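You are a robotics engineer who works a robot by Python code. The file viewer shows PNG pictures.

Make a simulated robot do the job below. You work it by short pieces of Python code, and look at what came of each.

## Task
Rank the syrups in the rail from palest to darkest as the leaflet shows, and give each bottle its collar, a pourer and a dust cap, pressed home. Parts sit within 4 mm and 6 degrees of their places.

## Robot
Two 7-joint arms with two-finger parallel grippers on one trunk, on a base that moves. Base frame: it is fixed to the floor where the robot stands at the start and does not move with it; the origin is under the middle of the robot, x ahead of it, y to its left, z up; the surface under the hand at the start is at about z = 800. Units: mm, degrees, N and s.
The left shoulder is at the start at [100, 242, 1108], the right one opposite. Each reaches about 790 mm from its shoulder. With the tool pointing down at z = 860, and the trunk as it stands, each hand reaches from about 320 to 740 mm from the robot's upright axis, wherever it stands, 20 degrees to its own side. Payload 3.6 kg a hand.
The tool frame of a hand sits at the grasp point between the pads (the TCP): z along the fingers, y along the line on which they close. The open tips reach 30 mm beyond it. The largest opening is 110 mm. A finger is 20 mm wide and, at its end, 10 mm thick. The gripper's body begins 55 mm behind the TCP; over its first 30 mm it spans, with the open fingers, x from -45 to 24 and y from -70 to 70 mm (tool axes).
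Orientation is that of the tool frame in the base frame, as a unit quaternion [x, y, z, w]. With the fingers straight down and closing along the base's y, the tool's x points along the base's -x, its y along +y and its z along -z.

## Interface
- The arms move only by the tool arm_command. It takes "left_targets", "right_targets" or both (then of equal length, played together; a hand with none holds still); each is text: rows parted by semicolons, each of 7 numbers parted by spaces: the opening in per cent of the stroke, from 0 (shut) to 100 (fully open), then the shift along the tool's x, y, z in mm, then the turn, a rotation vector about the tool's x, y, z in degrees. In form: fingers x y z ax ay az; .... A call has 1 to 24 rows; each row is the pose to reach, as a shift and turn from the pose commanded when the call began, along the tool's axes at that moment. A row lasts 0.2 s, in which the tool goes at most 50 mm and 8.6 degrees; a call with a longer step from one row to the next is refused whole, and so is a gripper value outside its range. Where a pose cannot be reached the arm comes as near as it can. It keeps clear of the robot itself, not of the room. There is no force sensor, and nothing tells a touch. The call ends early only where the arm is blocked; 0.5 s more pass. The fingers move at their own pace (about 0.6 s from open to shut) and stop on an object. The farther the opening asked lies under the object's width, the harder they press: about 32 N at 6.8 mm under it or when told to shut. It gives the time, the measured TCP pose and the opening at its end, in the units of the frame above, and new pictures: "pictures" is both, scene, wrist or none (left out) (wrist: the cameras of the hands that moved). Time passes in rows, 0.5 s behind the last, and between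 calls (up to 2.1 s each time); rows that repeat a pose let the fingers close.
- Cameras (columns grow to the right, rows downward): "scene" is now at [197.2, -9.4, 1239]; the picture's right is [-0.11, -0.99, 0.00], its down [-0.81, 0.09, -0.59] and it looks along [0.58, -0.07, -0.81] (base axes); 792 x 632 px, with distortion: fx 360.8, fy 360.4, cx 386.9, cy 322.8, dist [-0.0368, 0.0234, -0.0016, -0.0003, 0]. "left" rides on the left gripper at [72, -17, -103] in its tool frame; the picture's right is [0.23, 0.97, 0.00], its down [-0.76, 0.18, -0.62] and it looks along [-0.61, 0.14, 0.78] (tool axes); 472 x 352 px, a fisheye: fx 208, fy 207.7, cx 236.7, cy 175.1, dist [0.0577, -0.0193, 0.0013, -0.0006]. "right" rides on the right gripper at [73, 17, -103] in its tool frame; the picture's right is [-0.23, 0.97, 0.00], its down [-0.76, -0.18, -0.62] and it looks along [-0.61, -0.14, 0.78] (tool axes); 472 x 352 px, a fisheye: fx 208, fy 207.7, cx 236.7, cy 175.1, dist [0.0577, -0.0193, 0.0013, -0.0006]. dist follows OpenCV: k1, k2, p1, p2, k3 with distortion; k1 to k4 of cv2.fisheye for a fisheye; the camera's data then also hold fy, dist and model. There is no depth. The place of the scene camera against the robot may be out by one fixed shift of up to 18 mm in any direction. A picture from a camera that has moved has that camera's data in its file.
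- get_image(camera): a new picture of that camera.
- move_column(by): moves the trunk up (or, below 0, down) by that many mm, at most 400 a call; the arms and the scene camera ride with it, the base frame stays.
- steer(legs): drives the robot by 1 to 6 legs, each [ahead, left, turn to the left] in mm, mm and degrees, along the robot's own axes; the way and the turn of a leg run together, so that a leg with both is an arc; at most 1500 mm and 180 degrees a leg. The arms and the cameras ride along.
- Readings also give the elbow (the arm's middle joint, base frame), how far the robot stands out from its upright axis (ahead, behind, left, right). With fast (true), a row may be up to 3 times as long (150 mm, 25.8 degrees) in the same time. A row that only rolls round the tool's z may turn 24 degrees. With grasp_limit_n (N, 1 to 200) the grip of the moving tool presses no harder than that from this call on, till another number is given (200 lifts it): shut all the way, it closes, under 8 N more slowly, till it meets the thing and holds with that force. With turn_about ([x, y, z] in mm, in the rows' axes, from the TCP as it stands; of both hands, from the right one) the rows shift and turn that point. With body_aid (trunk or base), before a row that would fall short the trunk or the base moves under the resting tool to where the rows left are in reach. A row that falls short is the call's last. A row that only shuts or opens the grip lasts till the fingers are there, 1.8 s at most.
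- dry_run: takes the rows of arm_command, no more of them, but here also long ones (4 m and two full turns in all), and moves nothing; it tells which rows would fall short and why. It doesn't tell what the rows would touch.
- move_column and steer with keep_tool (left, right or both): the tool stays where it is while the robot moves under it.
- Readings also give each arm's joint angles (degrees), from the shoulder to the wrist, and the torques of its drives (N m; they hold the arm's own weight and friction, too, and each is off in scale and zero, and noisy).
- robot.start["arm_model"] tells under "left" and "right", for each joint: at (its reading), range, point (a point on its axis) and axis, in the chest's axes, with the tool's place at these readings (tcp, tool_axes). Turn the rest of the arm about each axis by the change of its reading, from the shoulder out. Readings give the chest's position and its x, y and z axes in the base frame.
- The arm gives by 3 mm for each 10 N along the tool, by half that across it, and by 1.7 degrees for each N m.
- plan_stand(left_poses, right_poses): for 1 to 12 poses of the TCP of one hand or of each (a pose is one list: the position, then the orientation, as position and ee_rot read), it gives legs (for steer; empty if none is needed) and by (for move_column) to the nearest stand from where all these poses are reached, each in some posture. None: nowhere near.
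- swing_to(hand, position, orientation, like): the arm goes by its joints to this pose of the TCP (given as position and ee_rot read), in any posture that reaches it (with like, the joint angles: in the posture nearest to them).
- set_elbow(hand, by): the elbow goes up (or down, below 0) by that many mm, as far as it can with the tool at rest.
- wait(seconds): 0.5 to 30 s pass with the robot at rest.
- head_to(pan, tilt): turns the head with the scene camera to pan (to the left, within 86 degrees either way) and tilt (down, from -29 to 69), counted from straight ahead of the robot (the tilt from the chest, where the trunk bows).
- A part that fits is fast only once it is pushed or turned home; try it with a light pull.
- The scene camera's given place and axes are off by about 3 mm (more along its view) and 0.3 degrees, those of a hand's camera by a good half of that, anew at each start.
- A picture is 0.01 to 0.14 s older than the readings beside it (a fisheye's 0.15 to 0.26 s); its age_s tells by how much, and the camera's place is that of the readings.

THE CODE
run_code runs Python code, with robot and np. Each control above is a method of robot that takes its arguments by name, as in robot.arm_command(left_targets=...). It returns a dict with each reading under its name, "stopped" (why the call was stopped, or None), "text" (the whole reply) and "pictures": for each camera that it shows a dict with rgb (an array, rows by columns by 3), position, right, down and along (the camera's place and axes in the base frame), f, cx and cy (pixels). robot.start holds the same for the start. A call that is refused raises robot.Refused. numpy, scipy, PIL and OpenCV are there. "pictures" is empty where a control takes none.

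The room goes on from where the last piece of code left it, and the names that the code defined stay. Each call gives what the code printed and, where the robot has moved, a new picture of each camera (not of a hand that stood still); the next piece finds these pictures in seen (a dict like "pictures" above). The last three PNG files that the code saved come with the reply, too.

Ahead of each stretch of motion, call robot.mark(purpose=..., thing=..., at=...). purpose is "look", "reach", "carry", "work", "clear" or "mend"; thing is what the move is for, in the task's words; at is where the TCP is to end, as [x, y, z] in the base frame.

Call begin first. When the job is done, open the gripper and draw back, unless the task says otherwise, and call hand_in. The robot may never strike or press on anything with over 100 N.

Request:
begin()

```text
The code runs in /workdir/runs/start0.
time: 0.0
left_position: [440.6, 277.1, 1064.7]
left_ee_rot: [0.0, 1.0, 0.001, 0.0]
left_finger_gap: 110.0
left_joint angles: [123.8, 59.9, -86.7, 115.1, 157.4, -132.0, 106.3]
left_joint torques: [9.85, -1.22, 6.26, -2.75, -0.08, -0.01, 0.03]
left_elbow: [268.6, 496.3, 1172.6]
right_position: [442.7, -179.0, 1049.4]
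right_ee_rot: [0.0, 1.0, 0.001, -0.001]
right_finger_gap: 110.1
right_joint angles: [123.5, 44.7, -89.4, 114.9, -111.3, 120.4, -149.6]
right_joint torques: [13.65, -2.04, 6.03, -1.85, -0.08, 0.1, 0.14]
right_elbow: [326.5, -440.7, 1194.0]
trunk travel left (down, up): [-225.0, 538.0]
robot x, y, heading: [-2.6, 3.3, -0.0]
stands out: [499.0, 270.0, 563.0, 502.0]
chest position: [81.2, 0.8, 1112.0]
chest axes: [[0.9747, 0.0, -0.2234], [0.0, 1.0, 0.0], [0.2234, 0.0, 0.9747]]
head pan, tilt: [-6.5, 54.1]
at 0 s; pictures: scene, right, left
```

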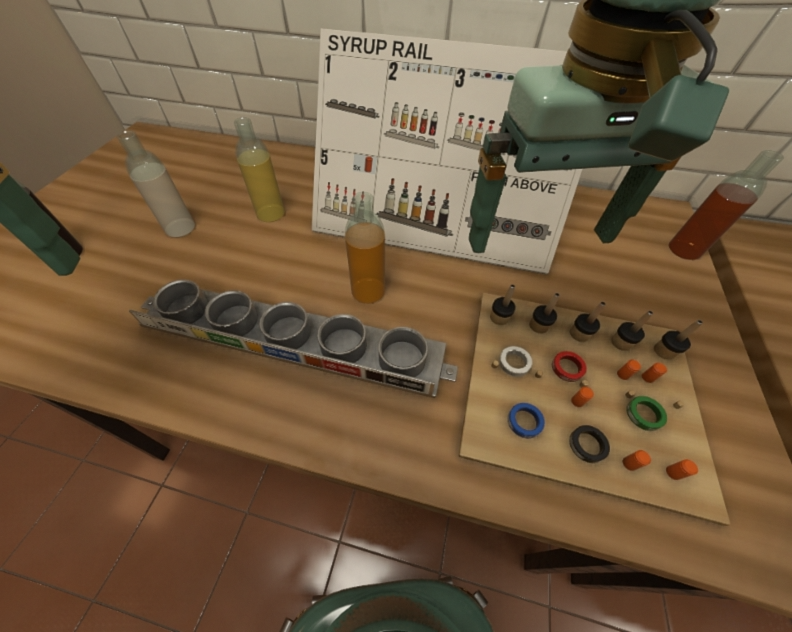

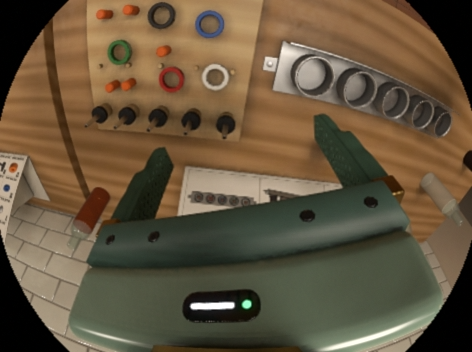

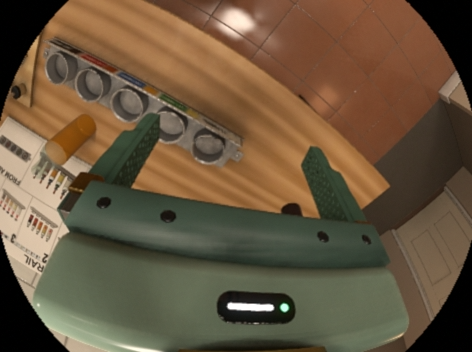

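```python
from PIL import Image
import cv2, json
S=robot.start
print(S.keys())
for k,v in S['pictures'].items():
    print(k,{a:(b if a!='rgb' else b.shape) for a,b in v.items()})
print(S['arm_model'])
def crop(img,box,s,name):
    im=Image.fromarray(img).crop(box); im=im.resize((int(im.width*s),int(im.height*s)),Image.LANCZOS); im.save(name)
sc=S['pictures']['scene']['rgb']
crop(sc,(300,20,600,290),4,'a.png')
crop(sc,(110,250,480,420),4,'b.png')
crop(sc,(450,270,750,530),4,'c.png')
```

```text
dict_keys(['stopped', 'text', 'time', 'left_position', 'left_ee_rot', 'left_finger_gap', 'left_joint angles', 'left_joint torques', 'left_elbow', 'right_position', 'right_ee_rot', 'right_finger_gap', 'right_joint angles', 'right_joint torques', 'right_elbow', 'trunk travel left (down, up)', 'robot x, y, heading', 'stands out', 'chest position', 'chest axes', 'head pan, tilt', 'pictures', 'arm_model'])
scene {'position': array([ 197.2,   -9.4, 1239. ]), 'right': array([-1.129e-01, -9.936e-01,  1.000e-04]), 'down': array([-0.805 ,  0.0914, -0.5862]), 'along': array([ 0.5825, -0.0663, -0.8102]), 'f': 360.8, 'cx': 386.9, 'cy': 322.8, 'fy': 360.4, 'dist': array([-0.0368,  0.0234, -0.0016, -0.0003,  0.    ]), 'model': 'radial', 'age_s': 0.043, 'rgb': (632, 792, 3)}
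right {'position': array([ 370. , -161.3, 1152.2]), 'right': array([ 2.285e-01,  9.736e-01, -1.000e-04]), 'down': array([ 0.7616, -0.1787,  0.6229]), 'along': array([ 0.6064, -0.1423, -0.7824]), 'f': 208.0, 'cx': 236.7, 'cy': 175.1, 'fy': 207.7, 'dist': array([ 0.0577, -0.0193,  0.0013, -0.0006]), 'model': 'fisheye', 'age_s': 0.216, 'rgb': (352, 472, 3)}
left {'position': array([ 366.4,  261.8, 1169. ]), 'right': array([-2.287e-01,  9.735e-01,  3.000e-04]), 'down': array([0.7622, 0.1789, 0.6221]), 'along': array([ 0.6055,  0.1425, -0.783 ]), 'f': 208.0, 'cx': 236.7, 'cy': 175.1, 'fy': 207.7, 'dist': array([ 0.0577, -0.0193,  0.0013, -0.0006]), 'model': 'fisheye', 'age_s': 0.214, 'rgb': (352, 472, 3)}
{'left': {'at': [123.83, 59.92, -86.74, 115.06, 157.38, -132.02, 106.3], 'range': [[-66.0, 170.0], [-23.0, 147.0], [-147.0, 147.0], [2.0, 144.0], [-164.0, 164.0], [-164.0, 164.0], [-172.0, 172.0]], 'point': [[19.3, 173.6, 0.2], [19.3, 241.7, 0.2], [58.2, 322.7, 26.3], [169.1, 497.0, 102.7], [229.6, 438.1, 149.9], [316.7, 277.6, 220.4], [329.0, 277.6, 166.8]], 'axis': [[0.0, -1.0, 0.0], [-0.5572, 0.0, 0.8304], [-0.4162, -0.8653, -0.2793], [0.5971, -0.0284, -0.8016], [-0.4448, 0.8199, -0.3604], [-0.9221, 0.2424, 0.3017], [-0.2235, 0.0002, 0.9747]], 'slides': [False, False, False, False, False, False, False], 'tcp': [359.2, 277.5, 35.2], 'tool_axes': [[-0.9747, -0.0008, -0.2235], [-0.0007, 1.0, -0.0003], [0.2235, -0.0002, -0.9747]]}, 'right': {'at': [123.49, 44.67, -89.36, 114.87, -111.32, 120.39, -149.56], 'range': [[-66.0, 170.0], [-23.0, 147.0], [-147.0, 147.0], [2.0, 144.0], [-164.0, 164.0], [-164.0, 164.0], [-172.0, 172.0]], 'point': [[19.3, -173.7, 0.1], [19.3, -241.8, 0.1], [74.8, -307.6, 36.9], [221.2, -440.4, 134.3], [269.5, -363.5, 167.6], [323.7, -179.3, 205.9], [335.9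, -179.3, 152.3]], 'axis': [[0.0, -1.0, 0.0], [0.5524, 0.0, -0.8336], [0.5929, -0.703, 0.3928], [-0.5588, -0.008, 0.8292], [0.2767, 0.9409, 0.1955], [-0.3162, 0.7463, -0.5857], [0.2231, -0.0003, -0.9748]], 'slides': [False, False, False, False, False, False, False], 'tcp': [366.0, -179.3, 20.7], 'tool_axes': [[-0.9748, -0.0003, -0.2231], [-0.0002, 1.0, -0.0003], [0.2231, -0.0003, -0.9748]]}}
at 0 s; pictures: a.png, b.png, c.png
```

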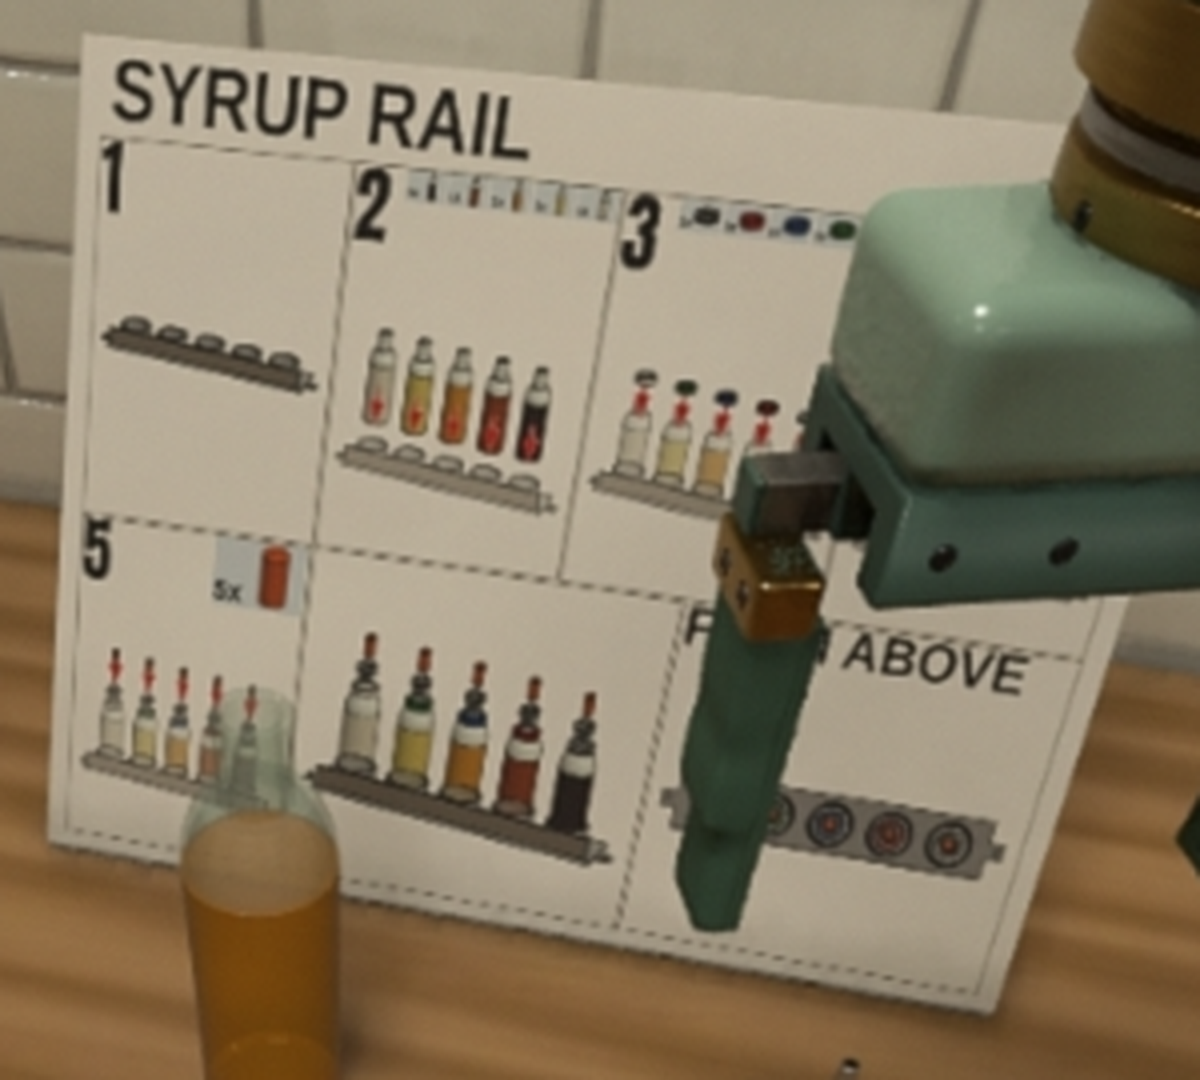

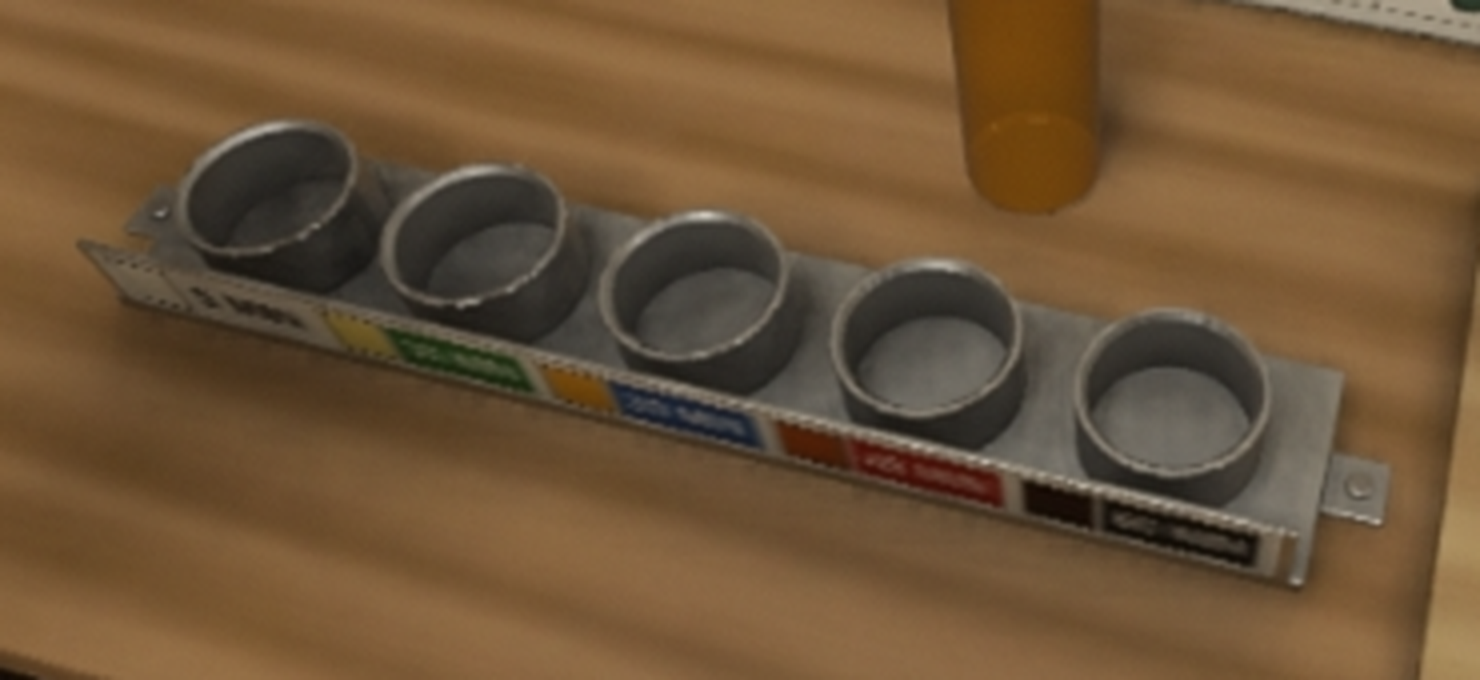

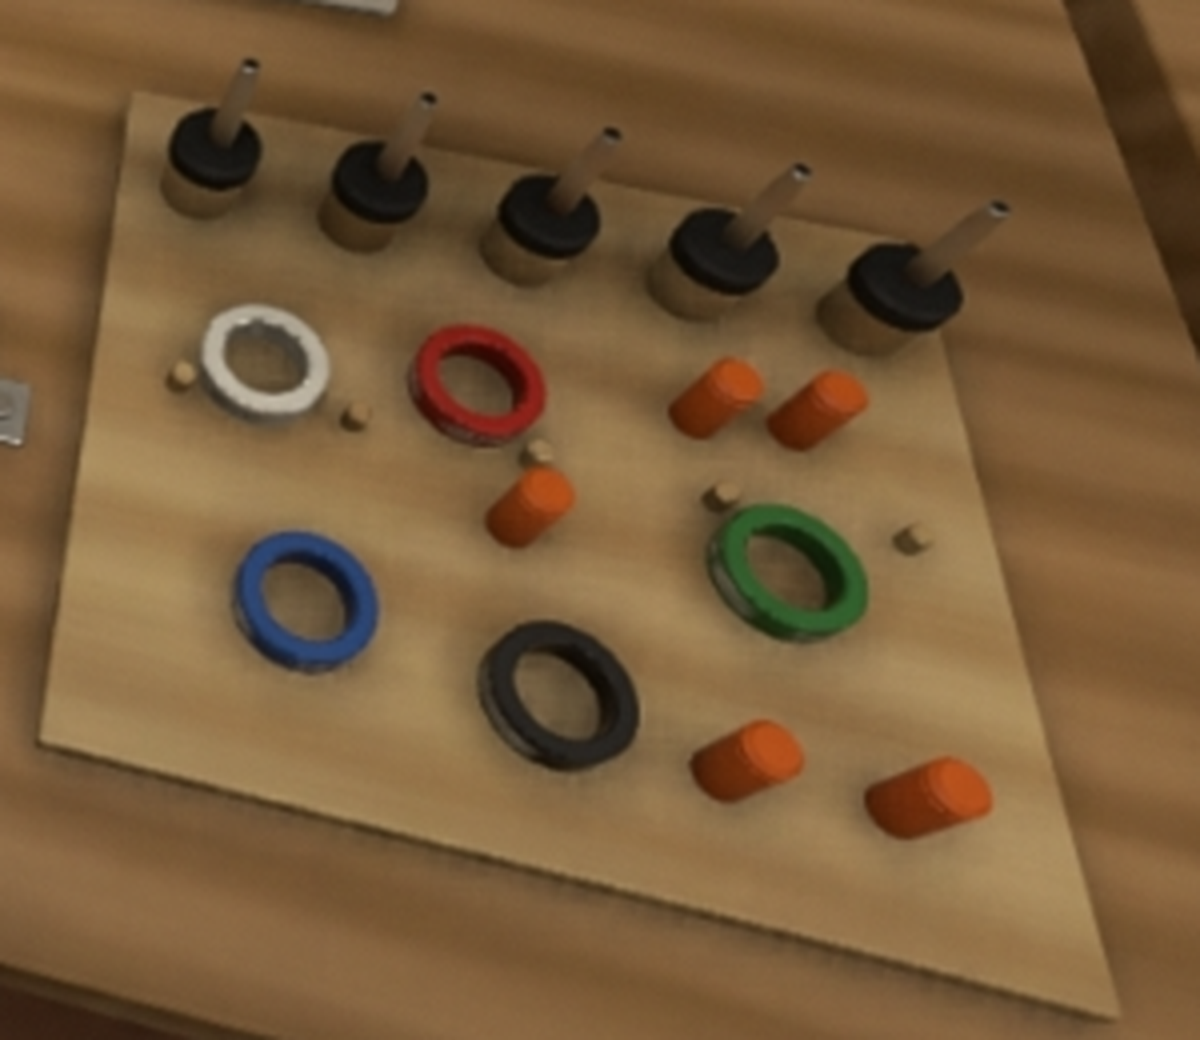

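```python
from scipy.spatial.transform import Rotation as Rot
from scipy.optimize import least_squares
np.set_printoptions(precision=1,suppress=True,linewidth=160)
def KD(p):
    return np.array([[p['f'],0,p['cx']],[0,p['fy'],p['cy']],[0,0,1.]]),np.array(p['dist'],float)
def Rc(p):
    M=np.array([p['right'],p['down'],p['along']],float).T
    u,s,vt=np.linalg.svd(M); return u@vt
def ray(p,uv):
    K,D=KD(p); a=np.array(uv,float).reshape(-1,1,2)
    if p['model']=='fisheye': n=cv2.fisheye.undistortPoints(a,K,D.reshape(4,1))
    else: n=cv2.undistortPointsIter(a,K,D,None,None,(3,50,1e-9))
    n=n.reshape(-1,2); d=np.c_[n,np.ones(len(n))]@Rc(p).T
    d/=np.linalg.norm(d,axis=1)[:,None]
    return d if np.ndim(uv)>1 else d[0]
def proj(p,X):
    K,D=KD(p); Xa=np.array(X,float).reshape(-1,3); c=(Xa-p['position'])@Rc(p)
    if p['model']=='fisheye':
        r=np.hypot(c[:,0],c[:,1]); th=np.arctan2(r,c[:,2]); td=th*(1+D[0]*th**2+D[1]*th**4+D[2]*th**6+D[3]*th**8)
        x=c[:,0]/np.maximum(r,1e-9)*td; y=c[:,1]/np.maximum(r,1e-9)*td
    else:
        a=c[:,0]/c[:,2]; b=c[:,1]/c[:,2]; r2=a*a+b*b; k=1+D[0]*r2+D[1]*r2*r2+D[4]*r2**3
        x=a*k+2*D[2]*a*b+D[3]*(r2+2*a*a); y=b*k+D[2]*(r2+2*b*b)+2*D[3]*a*b
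    o=np.c_[K[0,0]*x+K[0,2],K[1,1]*y+K[1,2]]
    return o if np.ndim(X)>1 else o[0]
def onz(p,uv,z):
    d=ray(p,uv); t=(z-p['position'][2])/d[...,2]
    return p['position']+d*np.asarray(t)[...,None]
def tri(obs):
    A=np.zeros((3,3));b=np.zeros(3)
    for p,uv in obs:
        d=ray(p,uv); M=np.eye(3)-np.outer(d,d); A+=M; b+=M@p['position']
    X=np.linalg.solve(A,b)
    return X,[np.round(proj(p,X)-uv,1) for p,uv in obs]
def zoom(p,box,s,name,grid=10,pts=None):
    img=p['rgb'] if isinstance(p,dict) else p
    x0,y0,x1,y1=box
    im=np.array(Image.fromarray(img).crop(box).resize((int((x1-x0)*s),int((y1-y0)*s)),Image.BICUBIC))
    im=np.ascontiguousarray(im)
    if grid:
        for x in range((x0//grid+1)*grid,x1,grid):
            X=int((x-x0+.5)*s); cv2.line(im,(X,0),(X,8),(255,255,0),1)
            if x%(2*grid)==0: cv2.putText(im,str(x),(X-12,20),0,.4,(255,255,0),1)
        for y in range((y0//grid+1)*grid,y1,grid):
            Y=int((y-y0+.5)*s); cv2.line(im,(0,Y),(8,Y),(255,255,0),1)
            if y%(2*grid)==0: cv2.putText(im,str(y),(10,Y+4),0,.4,(255,255,0),1)
    if pts is not None:
        for q in np.array(pts).reshape(-1,2):
            if np.all(np.isfinite(q)) and abs(q).max()<5000:
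                cv2.circle(im,(int(round((q[0]-x0+.5)*s-.5)),int(round((q[1]-y0+.5)*s-.5))),1,(0,255,255),-1)
    Image.fromarray(im).save(name)
P0=S['pictures']
zoom(P0['right'],(0,0,472,250),3.2,'a.png')
zoom(P0['left'],(0,0,472,250),3.2,'b.png')
zoom(P0['scene'],(0,90,400,340),3.6,'c.png')
s0=P0['scene']
for n,uv in dict(clear=(180,228),yel=(271,212),org=(368,292),red=(688,249),dark=(70,250),r1=(186,305),r5=(403,356),b1=(461,456),b2=(729,522),b3=(483,293),leaf1=(313,231),leaf2=(548,272),e1=(0,380),e2=(792,615),back1=(135,122),back2=(790,225)).items(): print(n,onz(s0,uv,800))
```

```text
clear [774.5 315.6 800. ]
yel [802.4 148.5 800. ]
org [576.8 -22.1 800. ]
red [ 613.3 -599.8  800. ]
dark [735.  498.4 800. ]
r1 [582.4 264.4 800. ]
r5 [452.8 -61.3 800. ]
b1 [ 307.8 -110.9  800. ]
b2 [ 205.7 -382.8  800. ]
b3 [ 554.  -204.9  800. ]
leaf1 [736.3  66.6 800. ]
leaf2 [ 587. -327.  800.]
e1 [475.5 487.5 800. ]
e2 [ 131.7 -385.1  800. ]
back1 [1216.4  524.6  800. ]
back2 [ 651.4 -824.9  800. ]
at 0 s; pictures: a.png, b.png, c.png
```

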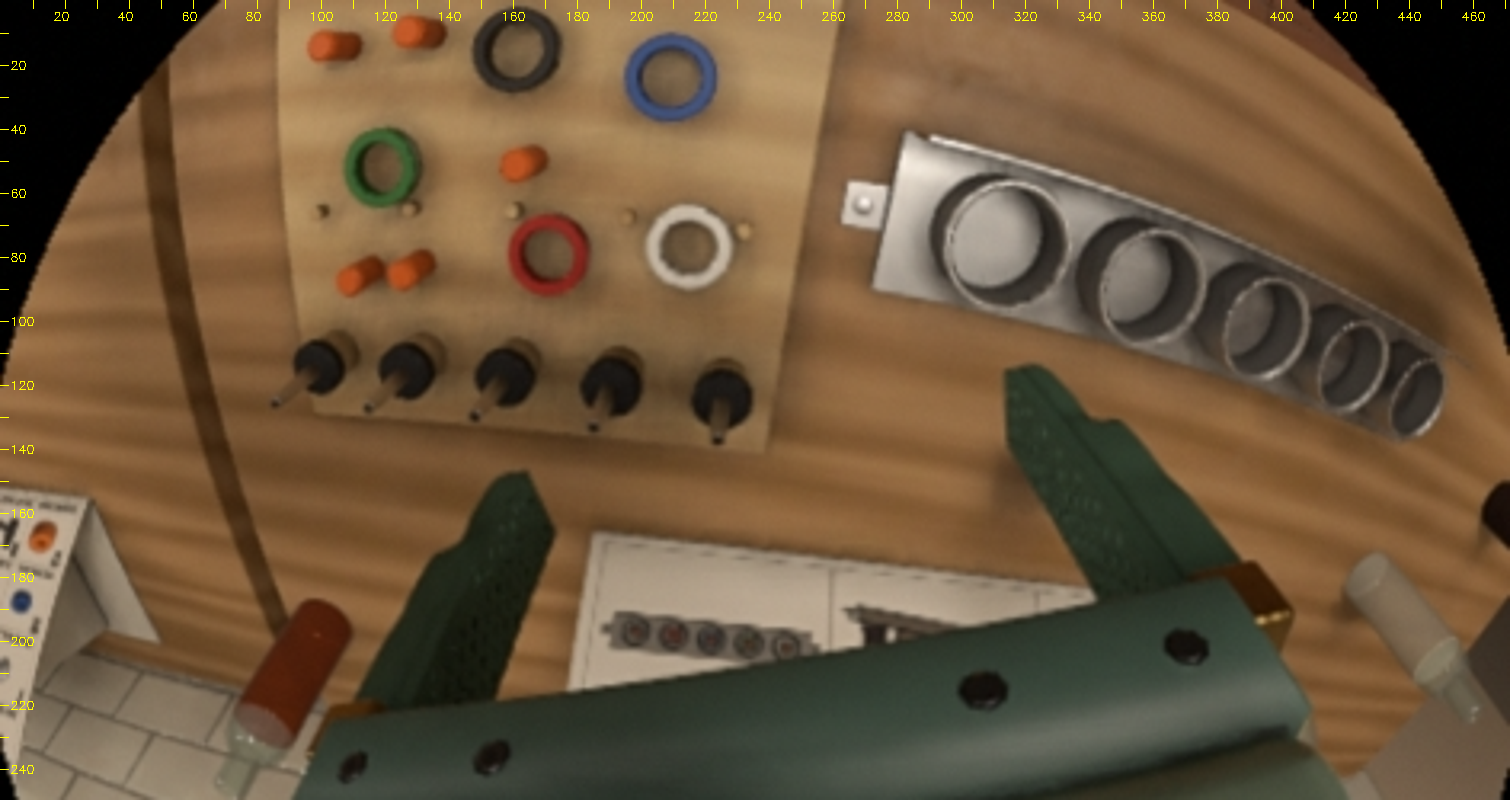

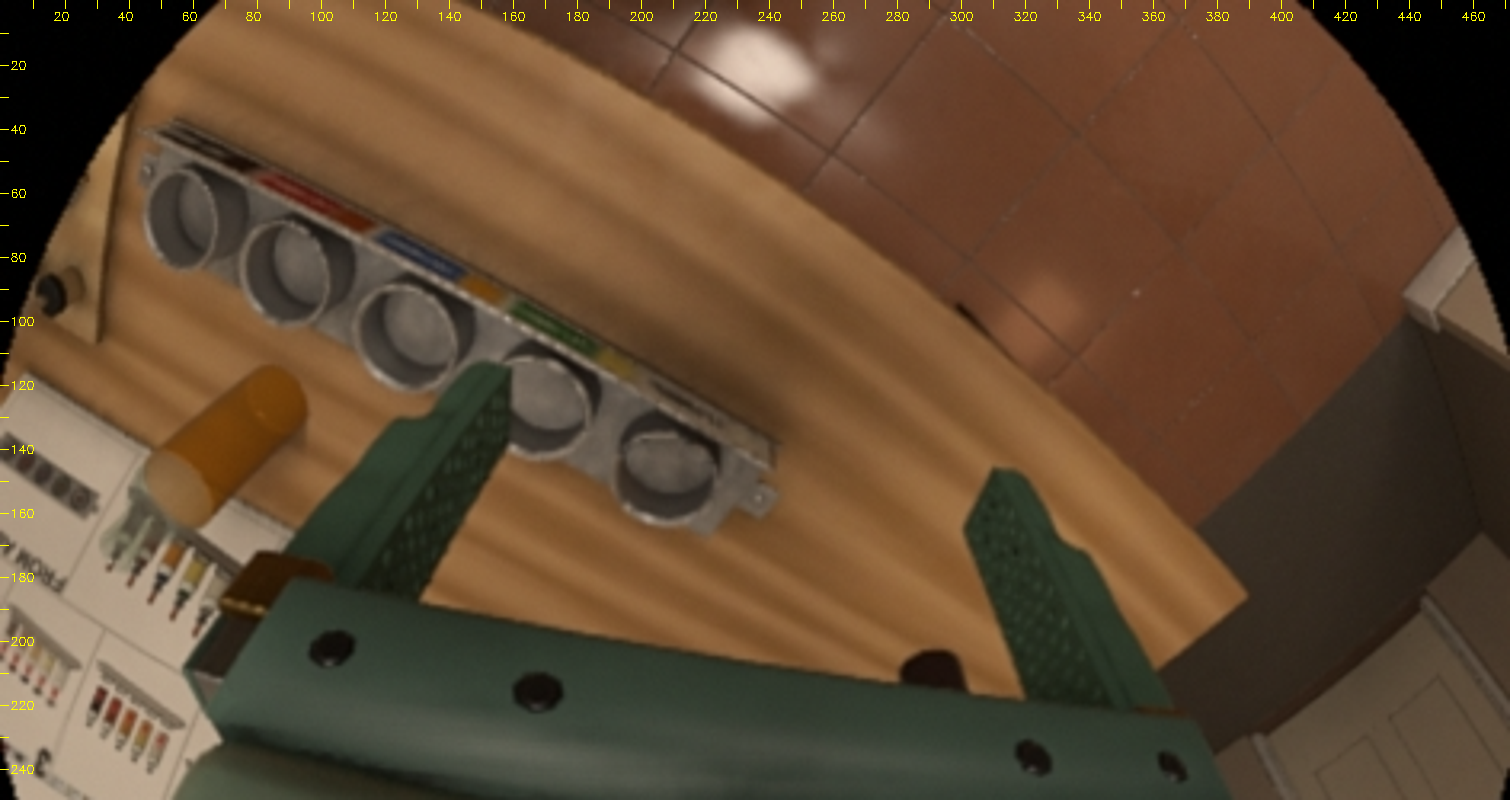

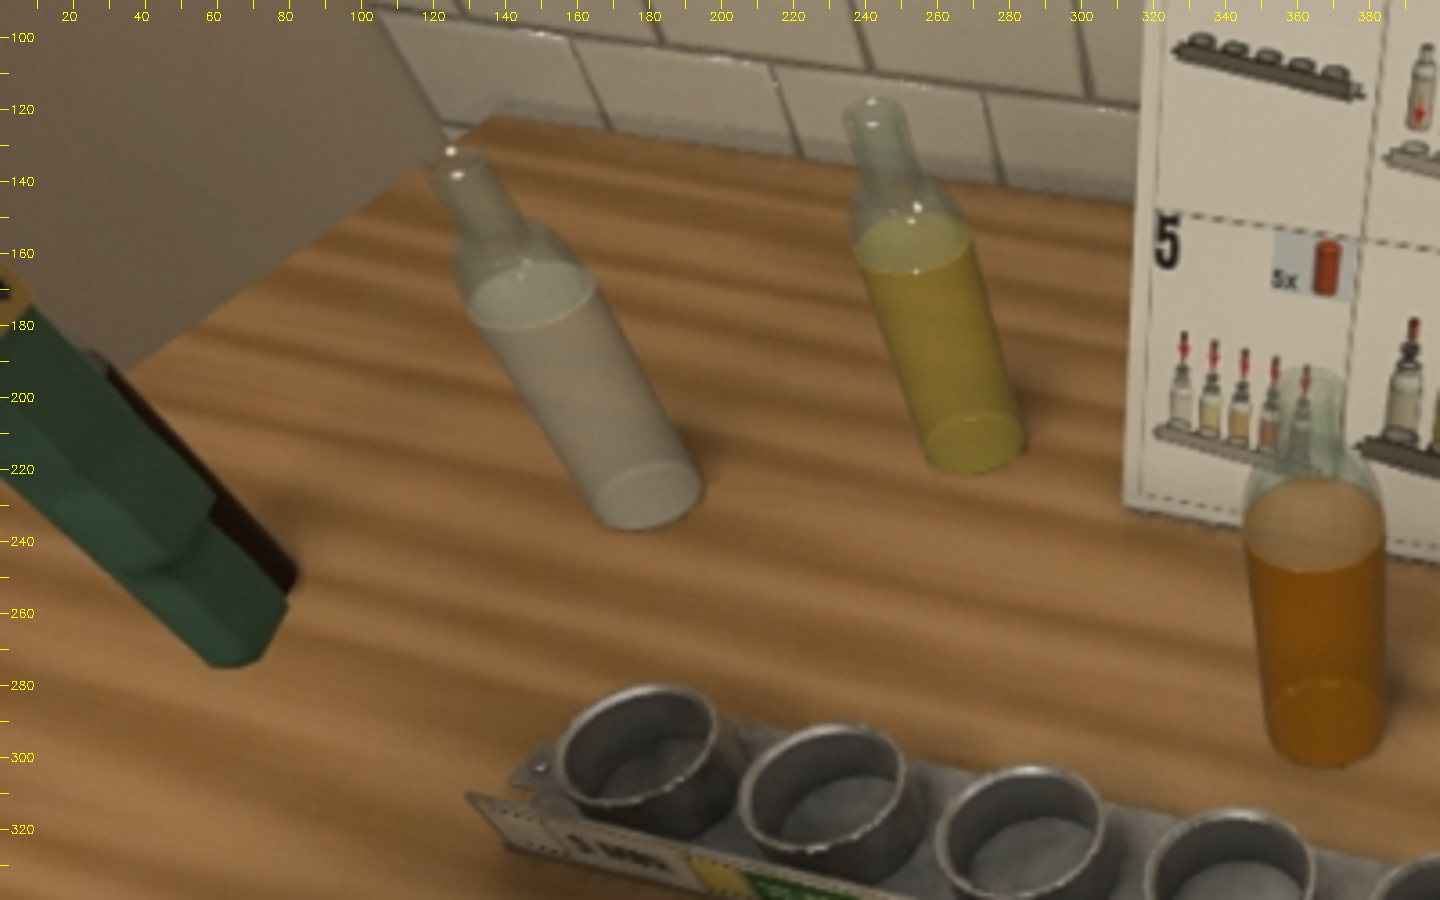

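```python
robot.mark(purpose="look",thing="second leaflet sheet and red syrup bottle",at=[442.7,-179.0,1049.4])
r=robot.head_to(pan=-58,tilt=35)
s1=r['pictures']['scene']; print(r['text']); print({a:b for a,b in s1.items() if a!='rgb'})
```

```text
time: 1.6
left_position: [440.4, 277.4, 1064.9]
left_ee_rot: [0.0, 1.0, 0.001, -0.001]
left_finger_gap: 110.0
left_joint angles: [123.9, 59.9, -86.8, 115.0, 157.5, -132.1, 106.3]
left_joint torques: [10.13, -1.31, 6.2, -2.47, -0.12, -0.01, 0.02]
left_elbow: [267.7, 499.4, 1173.8]
right_position: [442.9, -178.8, 1049.3]
right_ee_rot: [0.0, 1.0, 0.001, -0.001]
right_finger_gap: 110.1
right_joint angles: [123.5, 44.6, -89.4, 114.8, -111.3, 120.4, -149.6]
right_joint torques: [13.58, -1.36, 6.85, -1.62, -0.03, 0.04, 0.14]
right_elbow: [327.6, -440.3, 1194.3]
trunk travel left (down, up): [-225.0, 538.0]
robot x, y, heading: [-2.6, 3.3, -0.0]
stands out: [500.0, 270.0, 563.0, 502.0]
chest position: [81.2, 0.8, 1112.0]
chest axes: [[0.9747, 0.0, -0.2234], [0.0, 1.0, 0.0], [0.2234, 0.0, 0.9747]]
head pan, tilt: [-58.0, 35.1]
{'position': array([ 168.5,  -87.2, 1270.2]), 'right': array([-0.8, -0.5,  0. ]), 'down': array([-0.3,  0.5, -0.8]), 'along': array([ 0.4, -0.7, -0.6]), 'f': 360.8, 'cx': 386.9, 'cy': 322.8, 'fy': 360.4, 'dist': array([-0.,  0., -0., -0.,  0.]), 'model': 'radial', 'age_s': 0.017}
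at 2 s; pictures: scene
```

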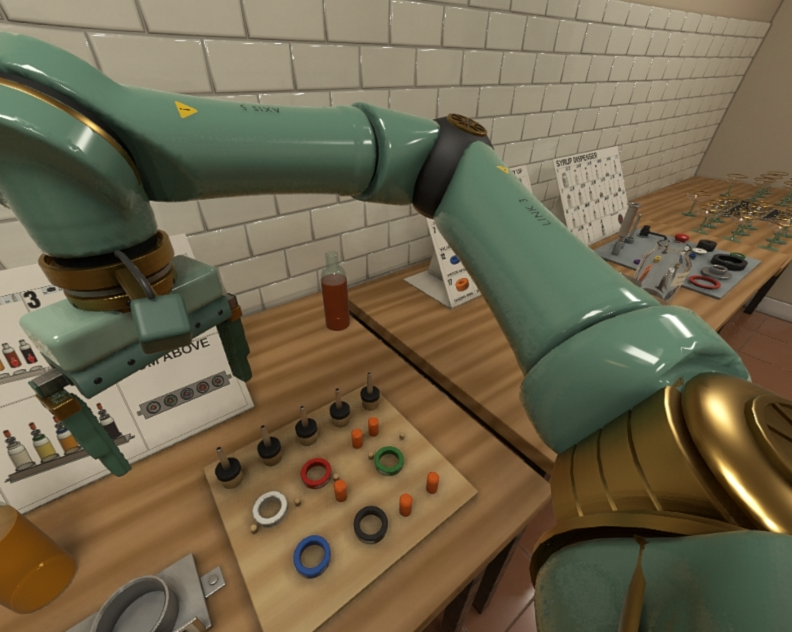

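```python
np.set_printoptions(precision=2,suppress=True,linewidth=160)
robot.mark(purpose="look",thing="dark syrup bottle and rail",at=[440.6,277.1,1064.7])
r=robot.head_to(pan=25,tilt=48)
s2=r['pictures']['scene']; print({a:b for a,b in s2.items() if a!='rgb'})
zoom(s1,(0,230,520,632),2.8,'a.png')
```

```text
{'position': array([ 196.3,   38.4, 1248.1]), 'right': array([ 0.42, -0.91, -0.  ]), 'down': array([-0.67, -0.32, -0.67]), 'along': array([ 0.6 ,  0.28, -0.74]), 'f': 360.8, 'cx': 386.9, 'cy': 322.8, 'fy': 360.4, 'dist': array([-0.04,  0.02, -0.  , -0.  ,  0.  ]), 'model': 'radial', 'age_s': 0.029}
at 4 s; pictures: scene, a.png
```

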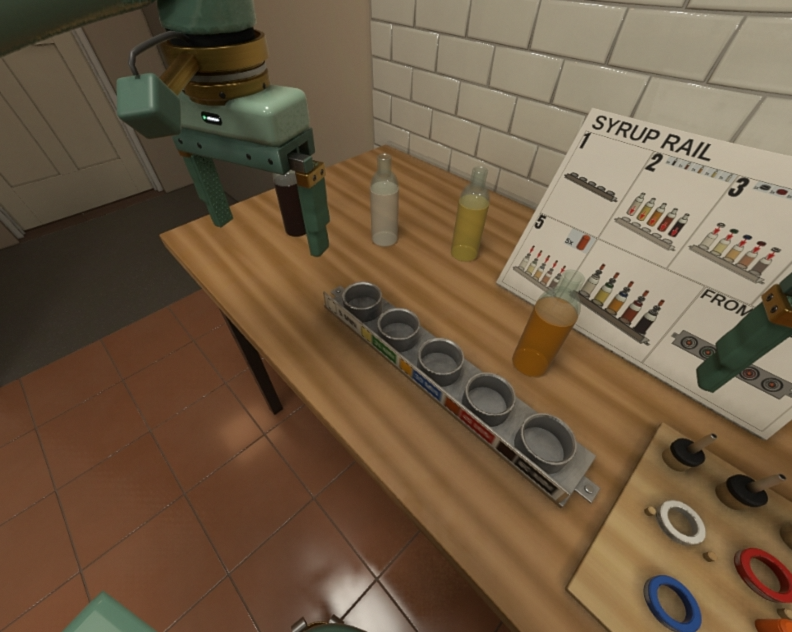

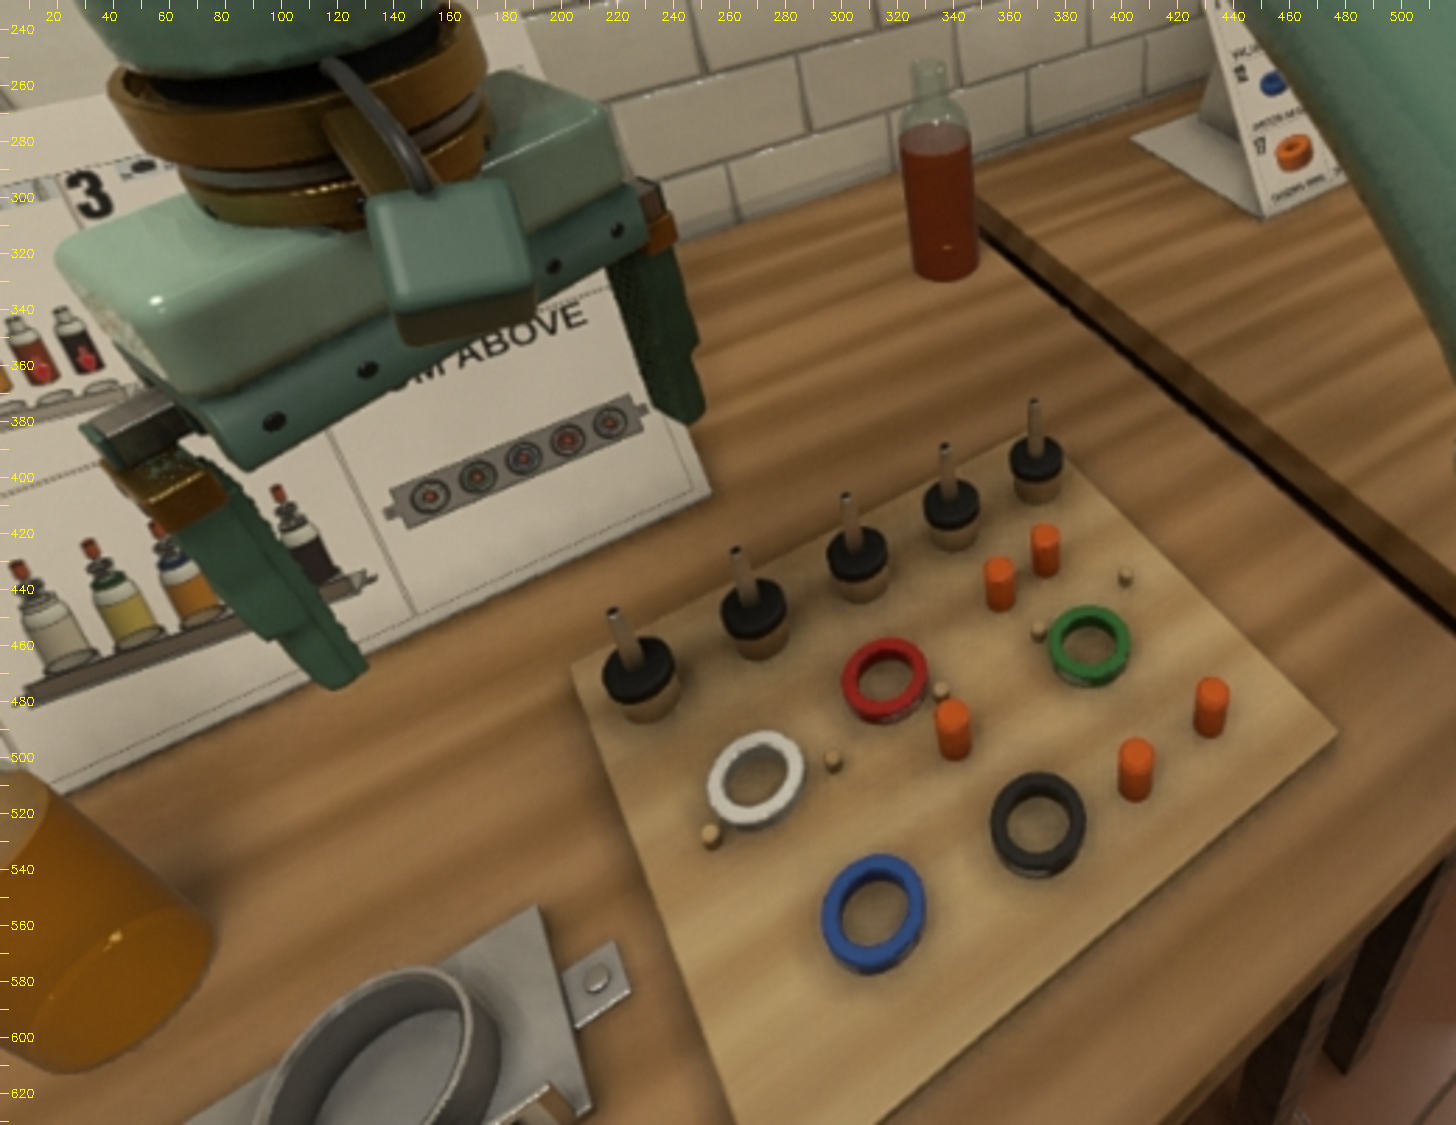

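```python
zoom(s2,(490,100,792,440),4,'a.png')
zoom(s2,(260,140,620,400),4,'b.png')
zoom(s2,(310,270,620,520),4.6,'c.png')
```

```text
at 4 s; pictures: a.png, b.png, c.png
```

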